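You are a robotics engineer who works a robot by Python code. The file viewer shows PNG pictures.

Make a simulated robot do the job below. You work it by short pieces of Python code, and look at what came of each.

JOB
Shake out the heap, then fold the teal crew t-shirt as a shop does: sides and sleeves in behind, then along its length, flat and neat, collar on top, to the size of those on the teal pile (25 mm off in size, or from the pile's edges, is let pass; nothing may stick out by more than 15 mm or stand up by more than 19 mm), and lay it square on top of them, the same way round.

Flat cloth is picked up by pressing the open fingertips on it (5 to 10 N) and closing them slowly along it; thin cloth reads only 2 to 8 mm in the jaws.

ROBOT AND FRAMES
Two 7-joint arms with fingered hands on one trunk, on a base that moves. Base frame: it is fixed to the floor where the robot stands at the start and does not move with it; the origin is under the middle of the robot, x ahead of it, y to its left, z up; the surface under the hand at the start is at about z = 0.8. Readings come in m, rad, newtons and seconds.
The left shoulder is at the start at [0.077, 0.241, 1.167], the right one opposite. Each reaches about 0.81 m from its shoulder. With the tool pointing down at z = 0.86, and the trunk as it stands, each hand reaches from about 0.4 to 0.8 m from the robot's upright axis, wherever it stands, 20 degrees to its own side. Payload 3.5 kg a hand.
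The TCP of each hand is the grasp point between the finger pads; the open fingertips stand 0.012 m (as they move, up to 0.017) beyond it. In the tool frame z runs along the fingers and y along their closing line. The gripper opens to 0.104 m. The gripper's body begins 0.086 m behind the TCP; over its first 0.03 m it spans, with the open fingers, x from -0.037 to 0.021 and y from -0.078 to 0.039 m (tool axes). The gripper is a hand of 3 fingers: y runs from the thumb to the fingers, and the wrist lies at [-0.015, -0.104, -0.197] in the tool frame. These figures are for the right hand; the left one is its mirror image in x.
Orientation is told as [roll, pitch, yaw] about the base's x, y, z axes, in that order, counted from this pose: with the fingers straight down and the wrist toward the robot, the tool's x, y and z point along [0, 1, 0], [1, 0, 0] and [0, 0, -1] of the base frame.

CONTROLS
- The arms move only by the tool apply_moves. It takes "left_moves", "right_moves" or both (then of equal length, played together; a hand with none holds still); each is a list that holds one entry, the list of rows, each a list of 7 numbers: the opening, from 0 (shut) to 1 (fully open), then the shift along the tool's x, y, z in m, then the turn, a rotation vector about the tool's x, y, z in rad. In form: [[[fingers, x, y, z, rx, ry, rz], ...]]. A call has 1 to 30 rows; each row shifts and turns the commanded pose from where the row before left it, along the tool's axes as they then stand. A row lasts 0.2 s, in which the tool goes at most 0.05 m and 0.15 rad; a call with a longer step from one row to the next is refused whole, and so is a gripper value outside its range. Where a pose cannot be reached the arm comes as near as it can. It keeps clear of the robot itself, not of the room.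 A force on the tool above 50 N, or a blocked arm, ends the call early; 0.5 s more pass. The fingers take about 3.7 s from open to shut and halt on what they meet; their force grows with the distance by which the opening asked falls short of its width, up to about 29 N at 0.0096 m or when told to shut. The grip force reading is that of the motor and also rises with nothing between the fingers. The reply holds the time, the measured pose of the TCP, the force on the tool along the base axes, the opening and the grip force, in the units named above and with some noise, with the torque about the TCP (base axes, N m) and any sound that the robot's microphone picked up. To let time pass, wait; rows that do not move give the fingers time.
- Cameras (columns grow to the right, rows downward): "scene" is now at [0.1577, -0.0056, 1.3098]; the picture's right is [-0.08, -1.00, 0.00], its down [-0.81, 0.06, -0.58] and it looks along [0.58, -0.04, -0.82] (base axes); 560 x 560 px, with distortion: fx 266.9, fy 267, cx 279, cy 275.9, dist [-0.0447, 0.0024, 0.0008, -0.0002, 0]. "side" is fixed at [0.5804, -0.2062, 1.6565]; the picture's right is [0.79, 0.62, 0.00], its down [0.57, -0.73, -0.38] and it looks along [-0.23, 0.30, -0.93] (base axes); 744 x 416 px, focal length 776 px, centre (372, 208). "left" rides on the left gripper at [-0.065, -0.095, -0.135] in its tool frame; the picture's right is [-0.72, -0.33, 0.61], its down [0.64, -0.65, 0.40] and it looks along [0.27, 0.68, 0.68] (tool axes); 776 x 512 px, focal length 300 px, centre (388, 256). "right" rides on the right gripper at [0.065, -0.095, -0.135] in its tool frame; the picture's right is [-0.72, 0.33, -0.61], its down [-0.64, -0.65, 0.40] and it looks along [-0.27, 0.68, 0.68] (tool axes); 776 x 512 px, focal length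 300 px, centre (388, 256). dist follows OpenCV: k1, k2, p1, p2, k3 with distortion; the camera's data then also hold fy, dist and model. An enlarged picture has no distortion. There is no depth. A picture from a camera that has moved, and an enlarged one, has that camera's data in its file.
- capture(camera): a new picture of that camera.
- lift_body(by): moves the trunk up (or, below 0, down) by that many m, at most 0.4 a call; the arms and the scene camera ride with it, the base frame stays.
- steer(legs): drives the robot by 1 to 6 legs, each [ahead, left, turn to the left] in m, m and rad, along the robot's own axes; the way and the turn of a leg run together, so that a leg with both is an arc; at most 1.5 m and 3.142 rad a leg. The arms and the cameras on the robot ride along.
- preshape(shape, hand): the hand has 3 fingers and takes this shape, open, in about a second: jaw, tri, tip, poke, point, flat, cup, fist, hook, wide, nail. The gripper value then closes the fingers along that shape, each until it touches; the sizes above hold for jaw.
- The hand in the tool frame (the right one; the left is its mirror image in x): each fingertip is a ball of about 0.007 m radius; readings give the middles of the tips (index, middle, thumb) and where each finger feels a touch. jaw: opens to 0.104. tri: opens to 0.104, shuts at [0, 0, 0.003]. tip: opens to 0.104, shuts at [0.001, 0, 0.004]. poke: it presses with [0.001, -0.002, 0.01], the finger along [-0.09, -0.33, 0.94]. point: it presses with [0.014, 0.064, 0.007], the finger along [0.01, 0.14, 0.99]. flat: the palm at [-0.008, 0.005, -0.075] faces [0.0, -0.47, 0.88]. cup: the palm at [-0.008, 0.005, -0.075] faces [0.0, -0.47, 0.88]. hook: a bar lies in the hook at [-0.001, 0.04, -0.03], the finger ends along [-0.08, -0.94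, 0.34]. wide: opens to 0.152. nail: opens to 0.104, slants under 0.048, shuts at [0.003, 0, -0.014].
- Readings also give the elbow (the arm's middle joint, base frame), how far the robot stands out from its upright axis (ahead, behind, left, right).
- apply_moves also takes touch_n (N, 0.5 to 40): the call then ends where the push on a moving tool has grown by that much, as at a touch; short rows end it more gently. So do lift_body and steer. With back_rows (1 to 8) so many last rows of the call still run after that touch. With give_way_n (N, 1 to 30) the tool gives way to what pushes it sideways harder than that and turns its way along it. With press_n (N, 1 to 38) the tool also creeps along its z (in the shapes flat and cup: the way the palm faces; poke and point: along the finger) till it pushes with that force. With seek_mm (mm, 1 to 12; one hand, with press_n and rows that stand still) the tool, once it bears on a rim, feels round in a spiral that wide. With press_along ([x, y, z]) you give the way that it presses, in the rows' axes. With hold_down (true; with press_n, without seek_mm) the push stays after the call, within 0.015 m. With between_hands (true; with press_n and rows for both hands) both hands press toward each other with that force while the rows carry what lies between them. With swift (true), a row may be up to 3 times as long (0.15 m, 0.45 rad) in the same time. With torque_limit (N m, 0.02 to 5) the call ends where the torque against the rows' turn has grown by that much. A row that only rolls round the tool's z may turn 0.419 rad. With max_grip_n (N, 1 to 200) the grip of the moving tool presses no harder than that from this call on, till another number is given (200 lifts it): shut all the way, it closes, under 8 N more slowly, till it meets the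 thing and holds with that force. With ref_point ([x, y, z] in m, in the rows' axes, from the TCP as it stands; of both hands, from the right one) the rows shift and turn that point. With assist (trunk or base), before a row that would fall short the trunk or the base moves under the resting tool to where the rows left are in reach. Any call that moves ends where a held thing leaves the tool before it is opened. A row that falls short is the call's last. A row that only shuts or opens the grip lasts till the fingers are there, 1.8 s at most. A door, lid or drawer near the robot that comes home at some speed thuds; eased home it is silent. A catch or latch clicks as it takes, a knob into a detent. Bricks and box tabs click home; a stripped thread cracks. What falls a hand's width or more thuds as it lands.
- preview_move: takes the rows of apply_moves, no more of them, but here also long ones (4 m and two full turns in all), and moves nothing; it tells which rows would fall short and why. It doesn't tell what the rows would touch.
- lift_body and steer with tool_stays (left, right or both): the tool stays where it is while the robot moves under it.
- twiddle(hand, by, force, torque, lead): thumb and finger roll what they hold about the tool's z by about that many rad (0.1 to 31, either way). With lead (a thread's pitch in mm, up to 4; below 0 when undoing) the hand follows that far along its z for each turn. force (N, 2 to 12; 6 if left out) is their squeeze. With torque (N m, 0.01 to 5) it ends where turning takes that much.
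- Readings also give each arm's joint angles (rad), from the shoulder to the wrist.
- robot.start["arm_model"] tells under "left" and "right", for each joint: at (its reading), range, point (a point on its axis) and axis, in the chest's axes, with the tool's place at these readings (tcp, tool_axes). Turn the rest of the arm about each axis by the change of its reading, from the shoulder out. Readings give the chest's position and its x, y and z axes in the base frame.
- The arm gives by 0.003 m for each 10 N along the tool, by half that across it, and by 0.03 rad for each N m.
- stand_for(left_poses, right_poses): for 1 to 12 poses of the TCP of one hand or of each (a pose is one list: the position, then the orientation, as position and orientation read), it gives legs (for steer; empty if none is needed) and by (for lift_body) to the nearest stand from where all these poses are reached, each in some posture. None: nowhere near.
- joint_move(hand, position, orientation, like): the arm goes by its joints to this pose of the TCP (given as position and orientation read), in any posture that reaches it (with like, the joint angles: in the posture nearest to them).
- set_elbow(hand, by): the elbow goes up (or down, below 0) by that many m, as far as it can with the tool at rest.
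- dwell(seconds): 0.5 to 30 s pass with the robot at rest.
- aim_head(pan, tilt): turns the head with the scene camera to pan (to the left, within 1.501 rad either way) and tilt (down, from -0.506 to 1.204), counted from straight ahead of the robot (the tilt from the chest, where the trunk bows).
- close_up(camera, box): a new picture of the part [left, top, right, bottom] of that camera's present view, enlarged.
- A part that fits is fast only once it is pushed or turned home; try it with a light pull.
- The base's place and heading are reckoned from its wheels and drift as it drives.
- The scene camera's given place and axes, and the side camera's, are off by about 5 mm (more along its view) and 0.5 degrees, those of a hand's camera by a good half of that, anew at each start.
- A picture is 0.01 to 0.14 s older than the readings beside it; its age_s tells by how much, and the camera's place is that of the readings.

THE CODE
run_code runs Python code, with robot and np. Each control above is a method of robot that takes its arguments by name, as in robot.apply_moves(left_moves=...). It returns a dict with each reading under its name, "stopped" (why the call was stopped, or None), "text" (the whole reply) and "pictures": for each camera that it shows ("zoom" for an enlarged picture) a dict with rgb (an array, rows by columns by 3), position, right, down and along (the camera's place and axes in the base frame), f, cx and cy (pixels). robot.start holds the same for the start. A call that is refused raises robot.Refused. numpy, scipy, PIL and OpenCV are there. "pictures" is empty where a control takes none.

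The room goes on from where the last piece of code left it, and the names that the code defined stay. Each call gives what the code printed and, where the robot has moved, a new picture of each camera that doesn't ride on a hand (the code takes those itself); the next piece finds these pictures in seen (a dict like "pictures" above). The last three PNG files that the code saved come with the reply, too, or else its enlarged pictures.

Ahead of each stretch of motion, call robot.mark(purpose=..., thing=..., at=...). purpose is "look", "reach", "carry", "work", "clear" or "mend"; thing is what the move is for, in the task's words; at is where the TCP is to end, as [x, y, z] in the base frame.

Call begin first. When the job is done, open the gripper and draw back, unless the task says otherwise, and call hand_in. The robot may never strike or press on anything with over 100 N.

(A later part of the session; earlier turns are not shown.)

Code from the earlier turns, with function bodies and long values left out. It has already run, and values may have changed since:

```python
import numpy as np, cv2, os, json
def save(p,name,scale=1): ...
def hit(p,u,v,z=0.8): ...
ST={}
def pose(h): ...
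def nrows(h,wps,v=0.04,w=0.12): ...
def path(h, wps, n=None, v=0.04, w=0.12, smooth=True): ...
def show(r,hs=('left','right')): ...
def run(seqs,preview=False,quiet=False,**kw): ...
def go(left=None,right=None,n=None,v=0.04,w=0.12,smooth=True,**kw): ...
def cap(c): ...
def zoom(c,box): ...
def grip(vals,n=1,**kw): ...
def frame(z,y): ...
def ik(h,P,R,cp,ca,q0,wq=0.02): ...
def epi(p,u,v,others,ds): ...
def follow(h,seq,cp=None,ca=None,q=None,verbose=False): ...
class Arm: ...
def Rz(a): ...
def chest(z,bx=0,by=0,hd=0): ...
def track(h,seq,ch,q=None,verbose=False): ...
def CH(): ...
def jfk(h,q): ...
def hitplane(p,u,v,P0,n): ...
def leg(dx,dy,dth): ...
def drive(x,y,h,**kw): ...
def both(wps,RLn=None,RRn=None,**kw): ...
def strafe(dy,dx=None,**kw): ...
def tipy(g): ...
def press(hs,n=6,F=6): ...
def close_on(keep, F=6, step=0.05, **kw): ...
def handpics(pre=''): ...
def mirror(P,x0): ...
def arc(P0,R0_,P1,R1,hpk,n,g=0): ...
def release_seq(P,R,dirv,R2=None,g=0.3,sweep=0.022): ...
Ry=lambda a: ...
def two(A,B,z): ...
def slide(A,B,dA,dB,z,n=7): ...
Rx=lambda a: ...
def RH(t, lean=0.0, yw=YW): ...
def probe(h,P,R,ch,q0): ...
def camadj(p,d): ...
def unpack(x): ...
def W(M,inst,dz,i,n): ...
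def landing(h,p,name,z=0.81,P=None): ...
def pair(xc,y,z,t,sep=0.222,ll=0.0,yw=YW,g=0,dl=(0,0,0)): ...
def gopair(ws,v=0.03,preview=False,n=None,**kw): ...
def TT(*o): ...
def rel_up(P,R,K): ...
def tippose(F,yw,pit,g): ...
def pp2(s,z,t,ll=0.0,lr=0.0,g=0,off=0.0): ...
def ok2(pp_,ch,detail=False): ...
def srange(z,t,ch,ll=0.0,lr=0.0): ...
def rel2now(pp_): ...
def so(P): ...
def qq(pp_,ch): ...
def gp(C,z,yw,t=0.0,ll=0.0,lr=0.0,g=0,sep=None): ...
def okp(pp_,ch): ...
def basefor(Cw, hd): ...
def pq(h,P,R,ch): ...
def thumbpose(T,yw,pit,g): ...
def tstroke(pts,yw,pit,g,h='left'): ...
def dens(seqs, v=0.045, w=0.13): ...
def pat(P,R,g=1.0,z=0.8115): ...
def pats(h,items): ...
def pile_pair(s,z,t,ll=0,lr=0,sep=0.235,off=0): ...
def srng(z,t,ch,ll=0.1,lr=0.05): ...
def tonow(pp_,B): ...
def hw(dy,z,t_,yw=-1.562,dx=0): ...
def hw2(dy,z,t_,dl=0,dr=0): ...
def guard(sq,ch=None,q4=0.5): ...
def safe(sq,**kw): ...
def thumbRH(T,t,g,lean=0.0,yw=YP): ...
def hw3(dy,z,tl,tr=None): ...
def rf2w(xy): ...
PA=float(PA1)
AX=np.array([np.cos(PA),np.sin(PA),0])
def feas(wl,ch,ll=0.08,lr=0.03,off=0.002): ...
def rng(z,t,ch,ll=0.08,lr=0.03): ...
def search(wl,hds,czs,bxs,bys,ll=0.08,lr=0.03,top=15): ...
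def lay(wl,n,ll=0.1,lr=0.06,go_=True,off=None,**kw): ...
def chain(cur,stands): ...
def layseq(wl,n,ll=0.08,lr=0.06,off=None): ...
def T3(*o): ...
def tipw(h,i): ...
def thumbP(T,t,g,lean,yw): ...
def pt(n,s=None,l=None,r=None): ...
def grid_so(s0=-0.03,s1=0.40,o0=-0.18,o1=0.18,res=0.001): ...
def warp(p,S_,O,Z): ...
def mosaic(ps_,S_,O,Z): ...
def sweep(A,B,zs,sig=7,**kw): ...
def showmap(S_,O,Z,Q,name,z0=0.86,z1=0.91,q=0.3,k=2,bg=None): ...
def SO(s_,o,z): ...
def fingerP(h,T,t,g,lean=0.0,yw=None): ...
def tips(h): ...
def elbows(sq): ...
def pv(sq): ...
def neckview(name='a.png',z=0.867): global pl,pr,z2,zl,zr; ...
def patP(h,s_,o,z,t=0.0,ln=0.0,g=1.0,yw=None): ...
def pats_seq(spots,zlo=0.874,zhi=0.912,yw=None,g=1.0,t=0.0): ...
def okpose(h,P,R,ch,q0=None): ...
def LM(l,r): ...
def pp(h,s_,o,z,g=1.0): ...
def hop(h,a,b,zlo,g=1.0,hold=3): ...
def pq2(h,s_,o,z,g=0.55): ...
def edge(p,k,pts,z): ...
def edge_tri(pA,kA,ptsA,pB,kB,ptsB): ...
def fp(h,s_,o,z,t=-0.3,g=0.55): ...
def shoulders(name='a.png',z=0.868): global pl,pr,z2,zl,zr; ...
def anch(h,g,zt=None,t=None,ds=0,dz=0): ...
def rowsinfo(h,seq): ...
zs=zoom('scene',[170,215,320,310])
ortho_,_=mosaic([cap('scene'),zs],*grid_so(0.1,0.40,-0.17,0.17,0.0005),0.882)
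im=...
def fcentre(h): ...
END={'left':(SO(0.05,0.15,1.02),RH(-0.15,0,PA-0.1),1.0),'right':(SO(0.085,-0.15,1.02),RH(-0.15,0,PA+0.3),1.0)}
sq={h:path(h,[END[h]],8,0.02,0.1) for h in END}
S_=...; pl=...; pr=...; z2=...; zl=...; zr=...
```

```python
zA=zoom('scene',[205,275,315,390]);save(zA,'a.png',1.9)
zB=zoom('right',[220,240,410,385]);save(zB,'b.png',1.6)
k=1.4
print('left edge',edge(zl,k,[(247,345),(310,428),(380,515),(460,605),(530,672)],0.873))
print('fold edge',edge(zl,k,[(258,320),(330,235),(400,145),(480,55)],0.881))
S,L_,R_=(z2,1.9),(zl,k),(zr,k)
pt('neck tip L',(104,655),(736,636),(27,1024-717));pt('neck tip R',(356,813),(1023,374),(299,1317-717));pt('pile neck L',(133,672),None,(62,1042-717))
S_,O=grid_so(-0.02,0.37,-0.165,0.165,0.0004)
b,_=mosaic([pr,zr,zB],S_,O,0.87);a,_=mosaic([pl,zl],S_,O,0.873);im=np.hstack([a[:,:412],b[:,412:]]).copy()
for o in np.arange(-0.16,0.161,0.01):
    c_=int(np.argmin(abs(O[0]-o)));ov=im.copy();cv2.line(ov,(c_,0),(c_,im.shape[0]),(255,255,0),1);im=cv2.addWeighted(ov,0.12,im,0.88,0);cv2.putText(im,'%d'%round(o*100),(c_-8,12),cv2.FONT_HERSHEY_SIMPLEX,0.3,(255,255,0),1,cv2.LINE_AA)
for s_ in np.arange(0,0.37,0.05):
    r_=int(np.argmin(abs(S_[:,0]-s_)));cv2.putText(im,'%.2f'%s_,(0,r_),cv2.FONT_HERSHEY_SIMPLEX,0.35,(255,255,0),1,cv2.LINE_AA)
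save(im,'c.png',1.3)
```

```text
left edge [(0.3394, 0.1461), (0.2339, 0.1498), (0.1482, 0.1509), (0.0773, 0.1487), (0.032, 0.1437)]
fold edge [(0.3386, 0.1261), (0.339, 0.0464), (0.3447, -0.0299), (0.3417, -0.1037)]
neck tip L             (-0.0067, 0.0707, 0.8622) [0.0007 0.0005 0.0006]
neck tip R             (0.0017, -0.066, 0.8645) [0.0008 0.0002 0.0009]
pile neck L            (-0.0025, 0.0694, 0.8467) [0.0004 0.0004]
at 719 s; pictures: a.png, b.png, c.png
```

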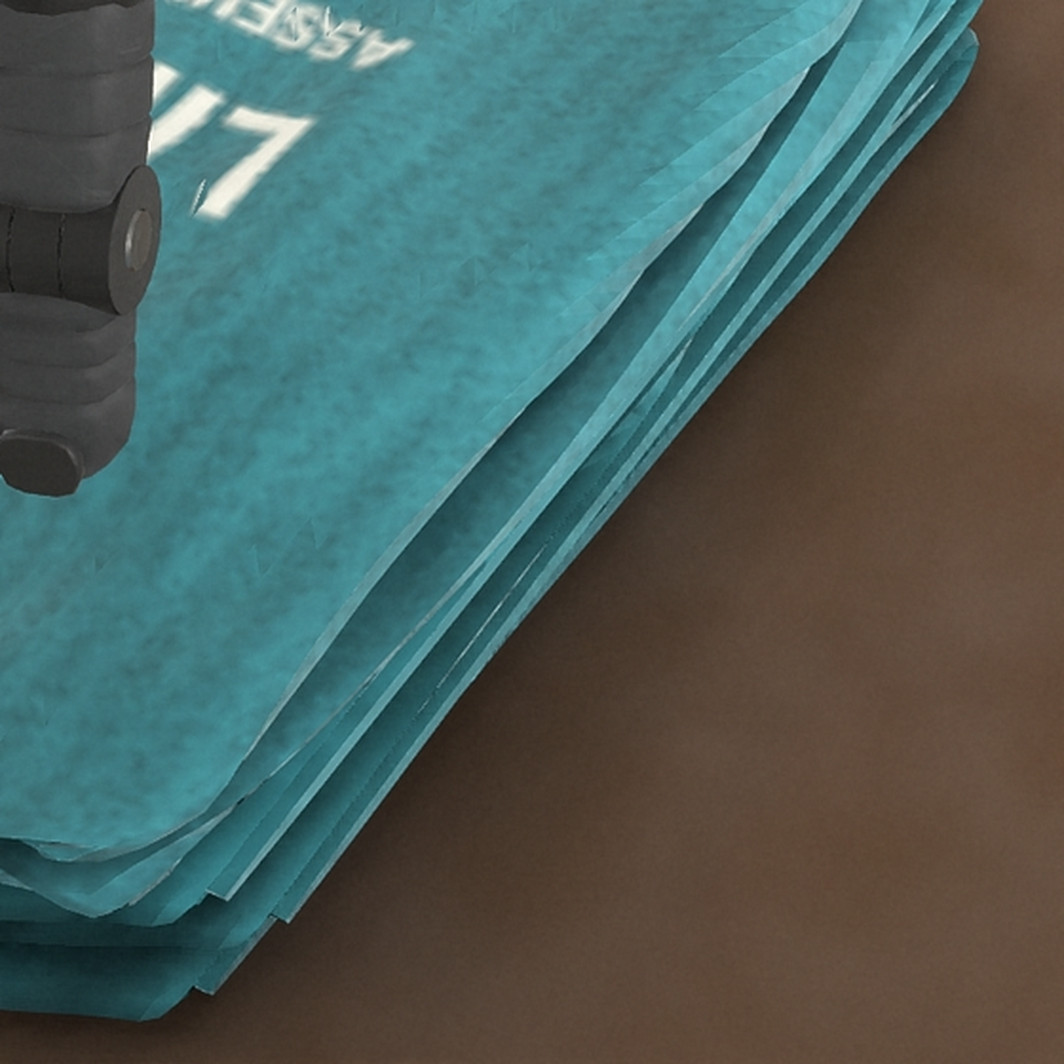

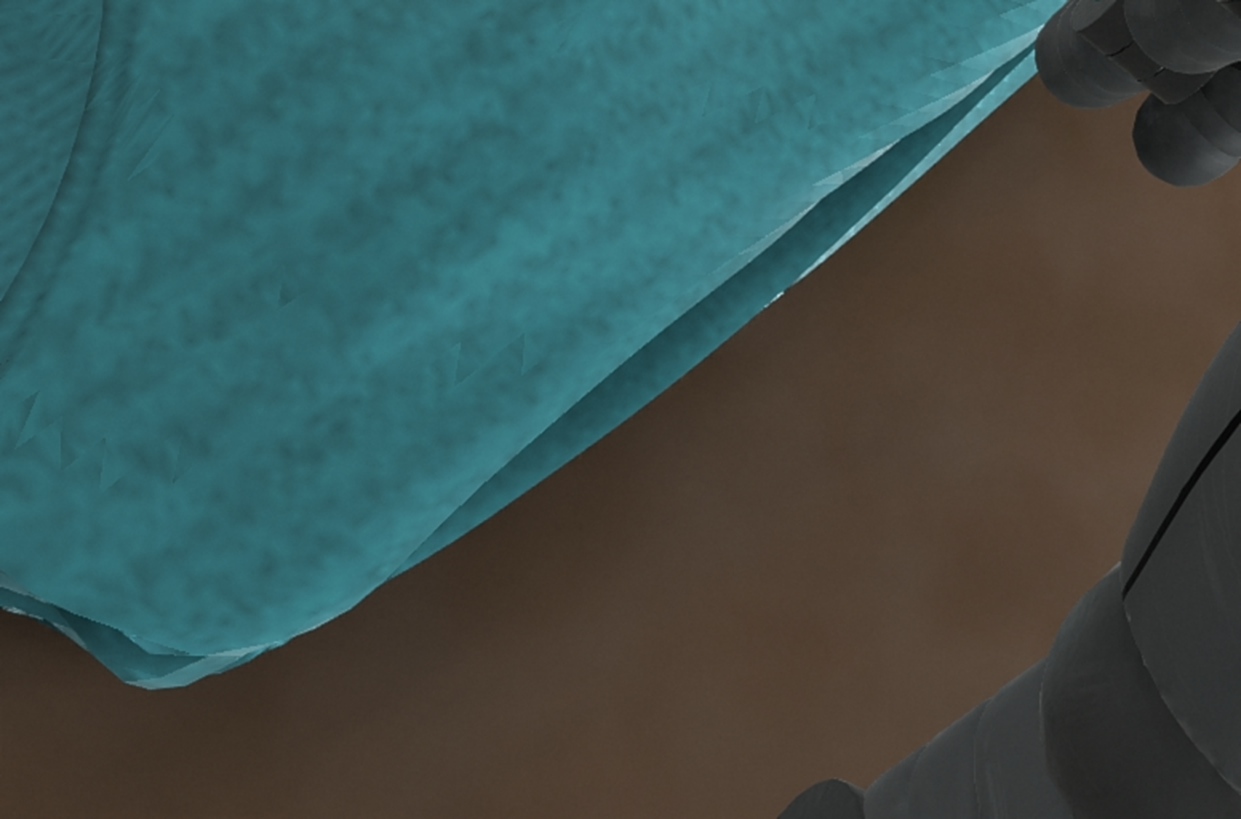

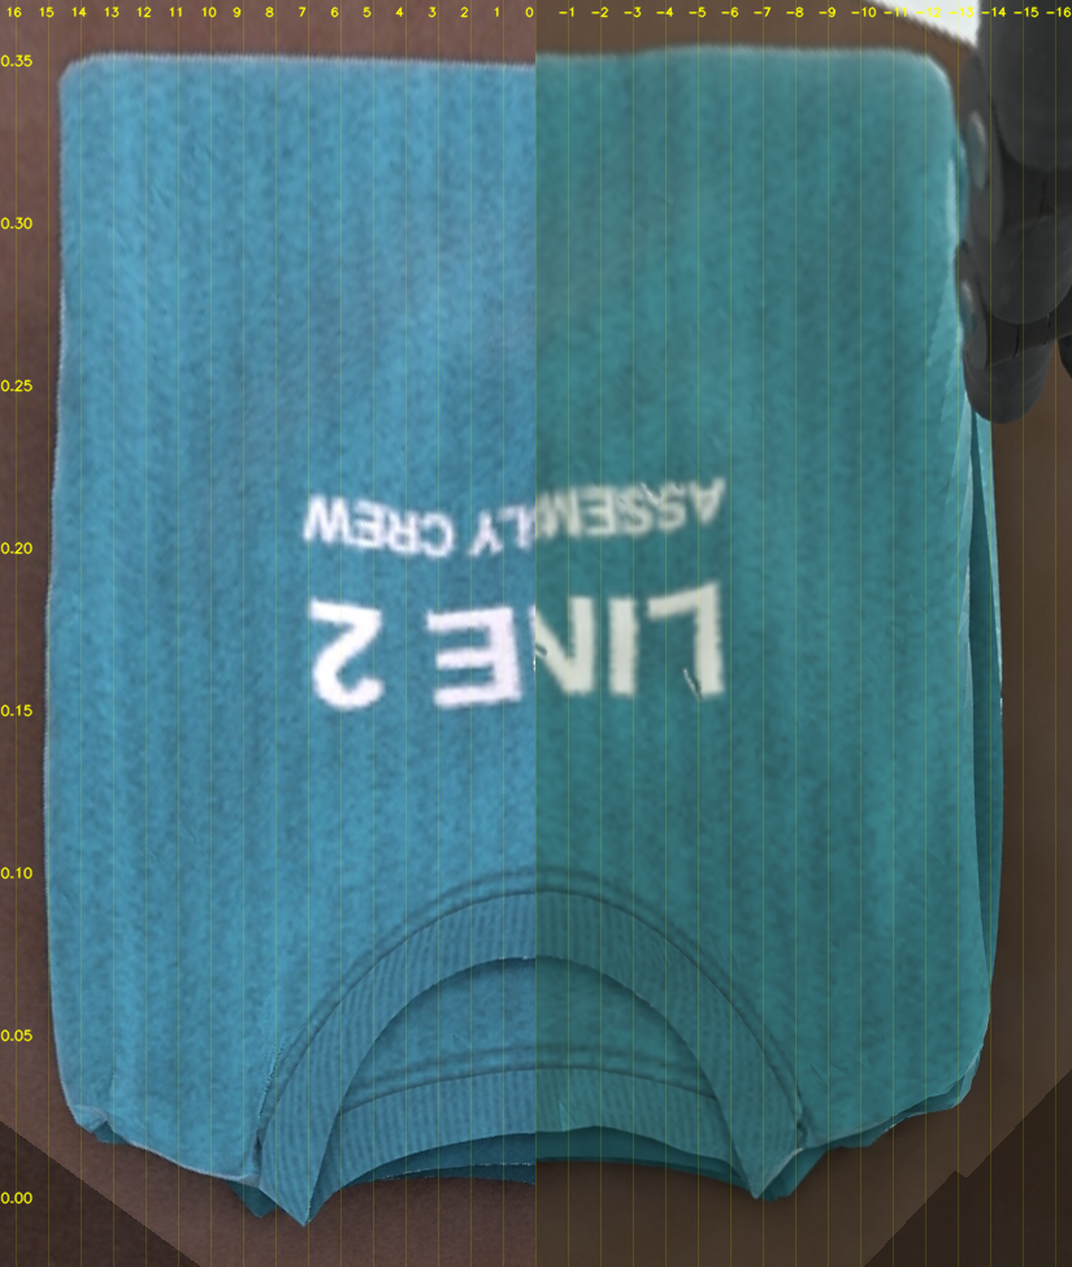

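```python
x0,y0,h0=ST['robot x, y, heading']
E2={'left':(rf2w((0.50,0.42))+[0,0,1.04],RH(-0.05,0,h0-0.45),1.0),'right':(rf2w((0.47,-0.22))+[0,0,1.05],RH(-0.1,0,h0-0.05),1.0)}
print({h:so(E2[h][0]) for h in E2})
sq={h:path(h,[E2[h]],9,0.03,0.1) for h in E2}
if pv(sq):
    robot.mark(purpose='clear',thing='folded teal t-shirt on the pile',at=[float(v) for v in E2['right'][0]])
    r=run(sq)
    z2=zoom('scene',[95,190,325,420]);save(z2,'a.png',1.9)
    pl=cap('left');pr=cap('right');save(np.vstack([pl['rgb'],pr['rgb']]),'b.png',1.2)
```

```text
{'left': (-0.053, 0.1925, 1.04), 'right': (0.2689, -0.3615, 1.05)}
left rows 9 err 0.0001 min q4 1.56 margin 0.5
right rows 9 err 0.0002 min q4 1.83 margin 0.36
left lowest elbow 1.114
right lowest elbow 1.198
every row is in reach
t 721.1 stopped: None
left [0.5711, -0.5309, 1.0399] [0.003, 0.047, -1.115] F [-0.2, -0.1, 0.8] w 0.0988 gf 0.0 q [1.782, 1.388, -1.061, 1.721, 1.702, -1.463, -0.091]
right [0.1547, -1.0178, 1.0506] [0.002, 0.098, -0.712] F [0.1, 0.6, -0.1] w 0.098 gf 0.1 q [2.271, 0.984, -1.522, 2.152, -1.623, 1.606, -1.93]
  > left joints allow a turn about the tool's z of: [1.222, -2.793]
  > right joints allow a turn about the tool's z of: [2.618, -0.873]
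  > stops so far: 2
at 721 s; pictures: scene, side, a.png, b.png
```

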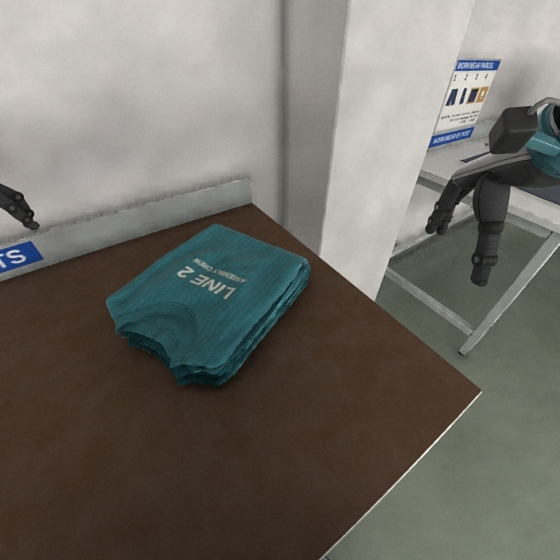

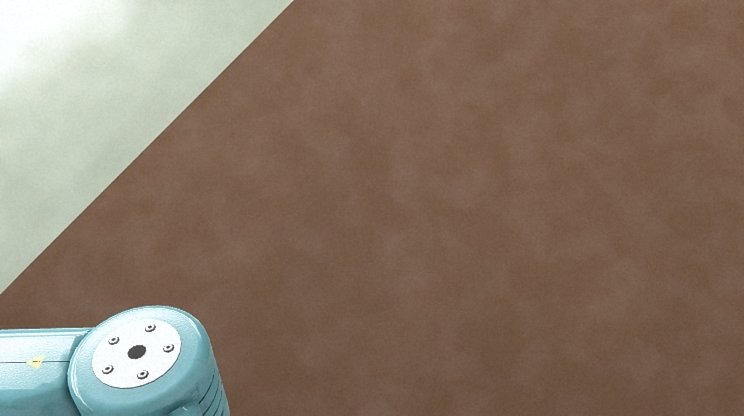

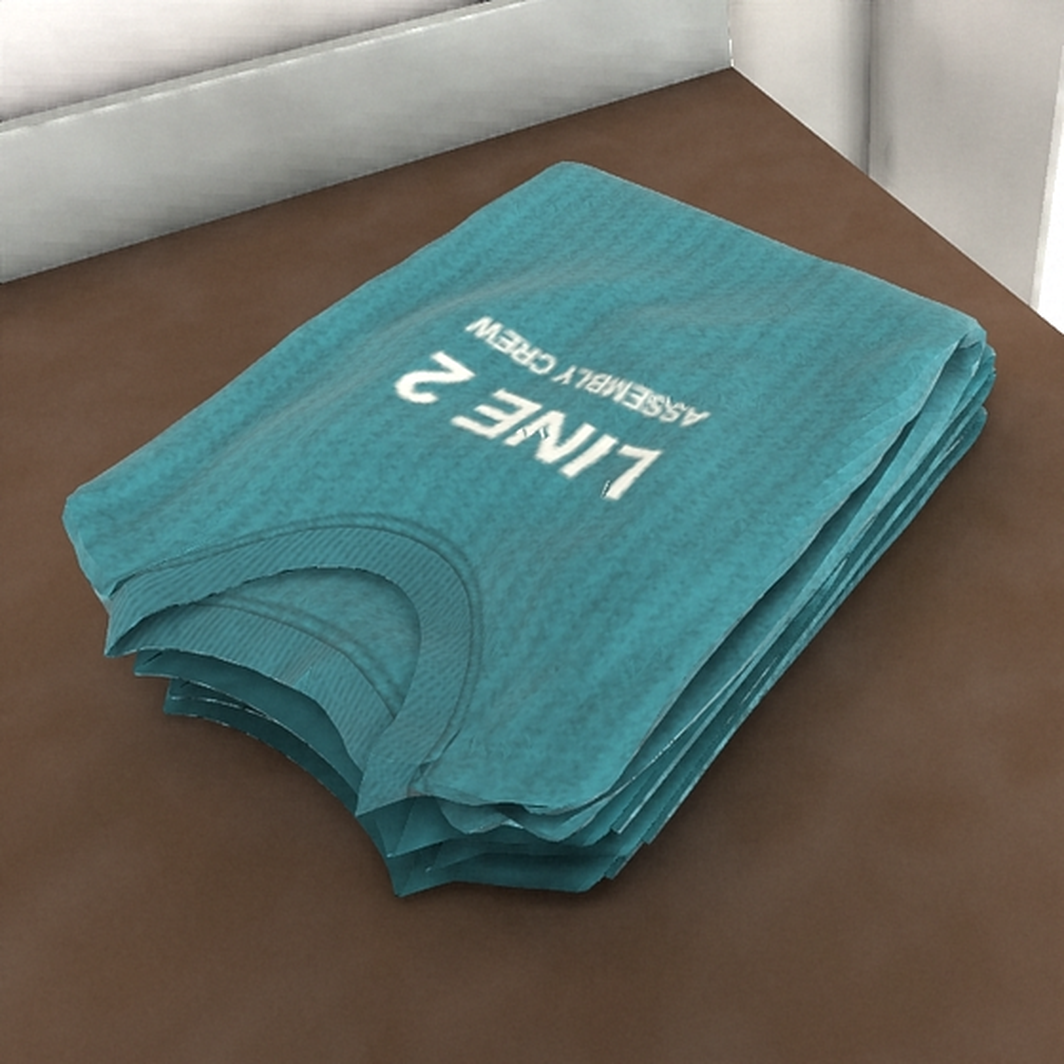

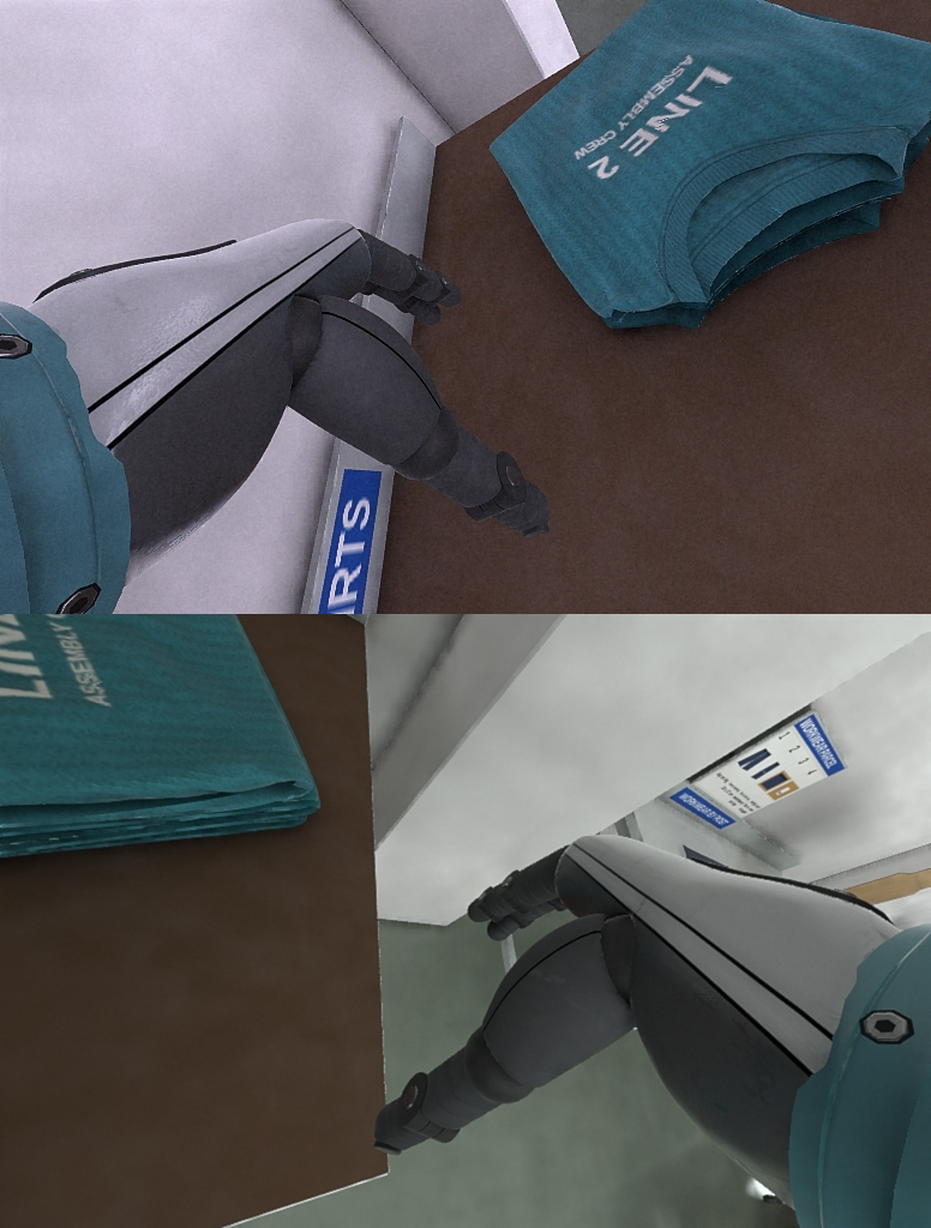

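Request:
hand_in()

```text
Handed in.
```

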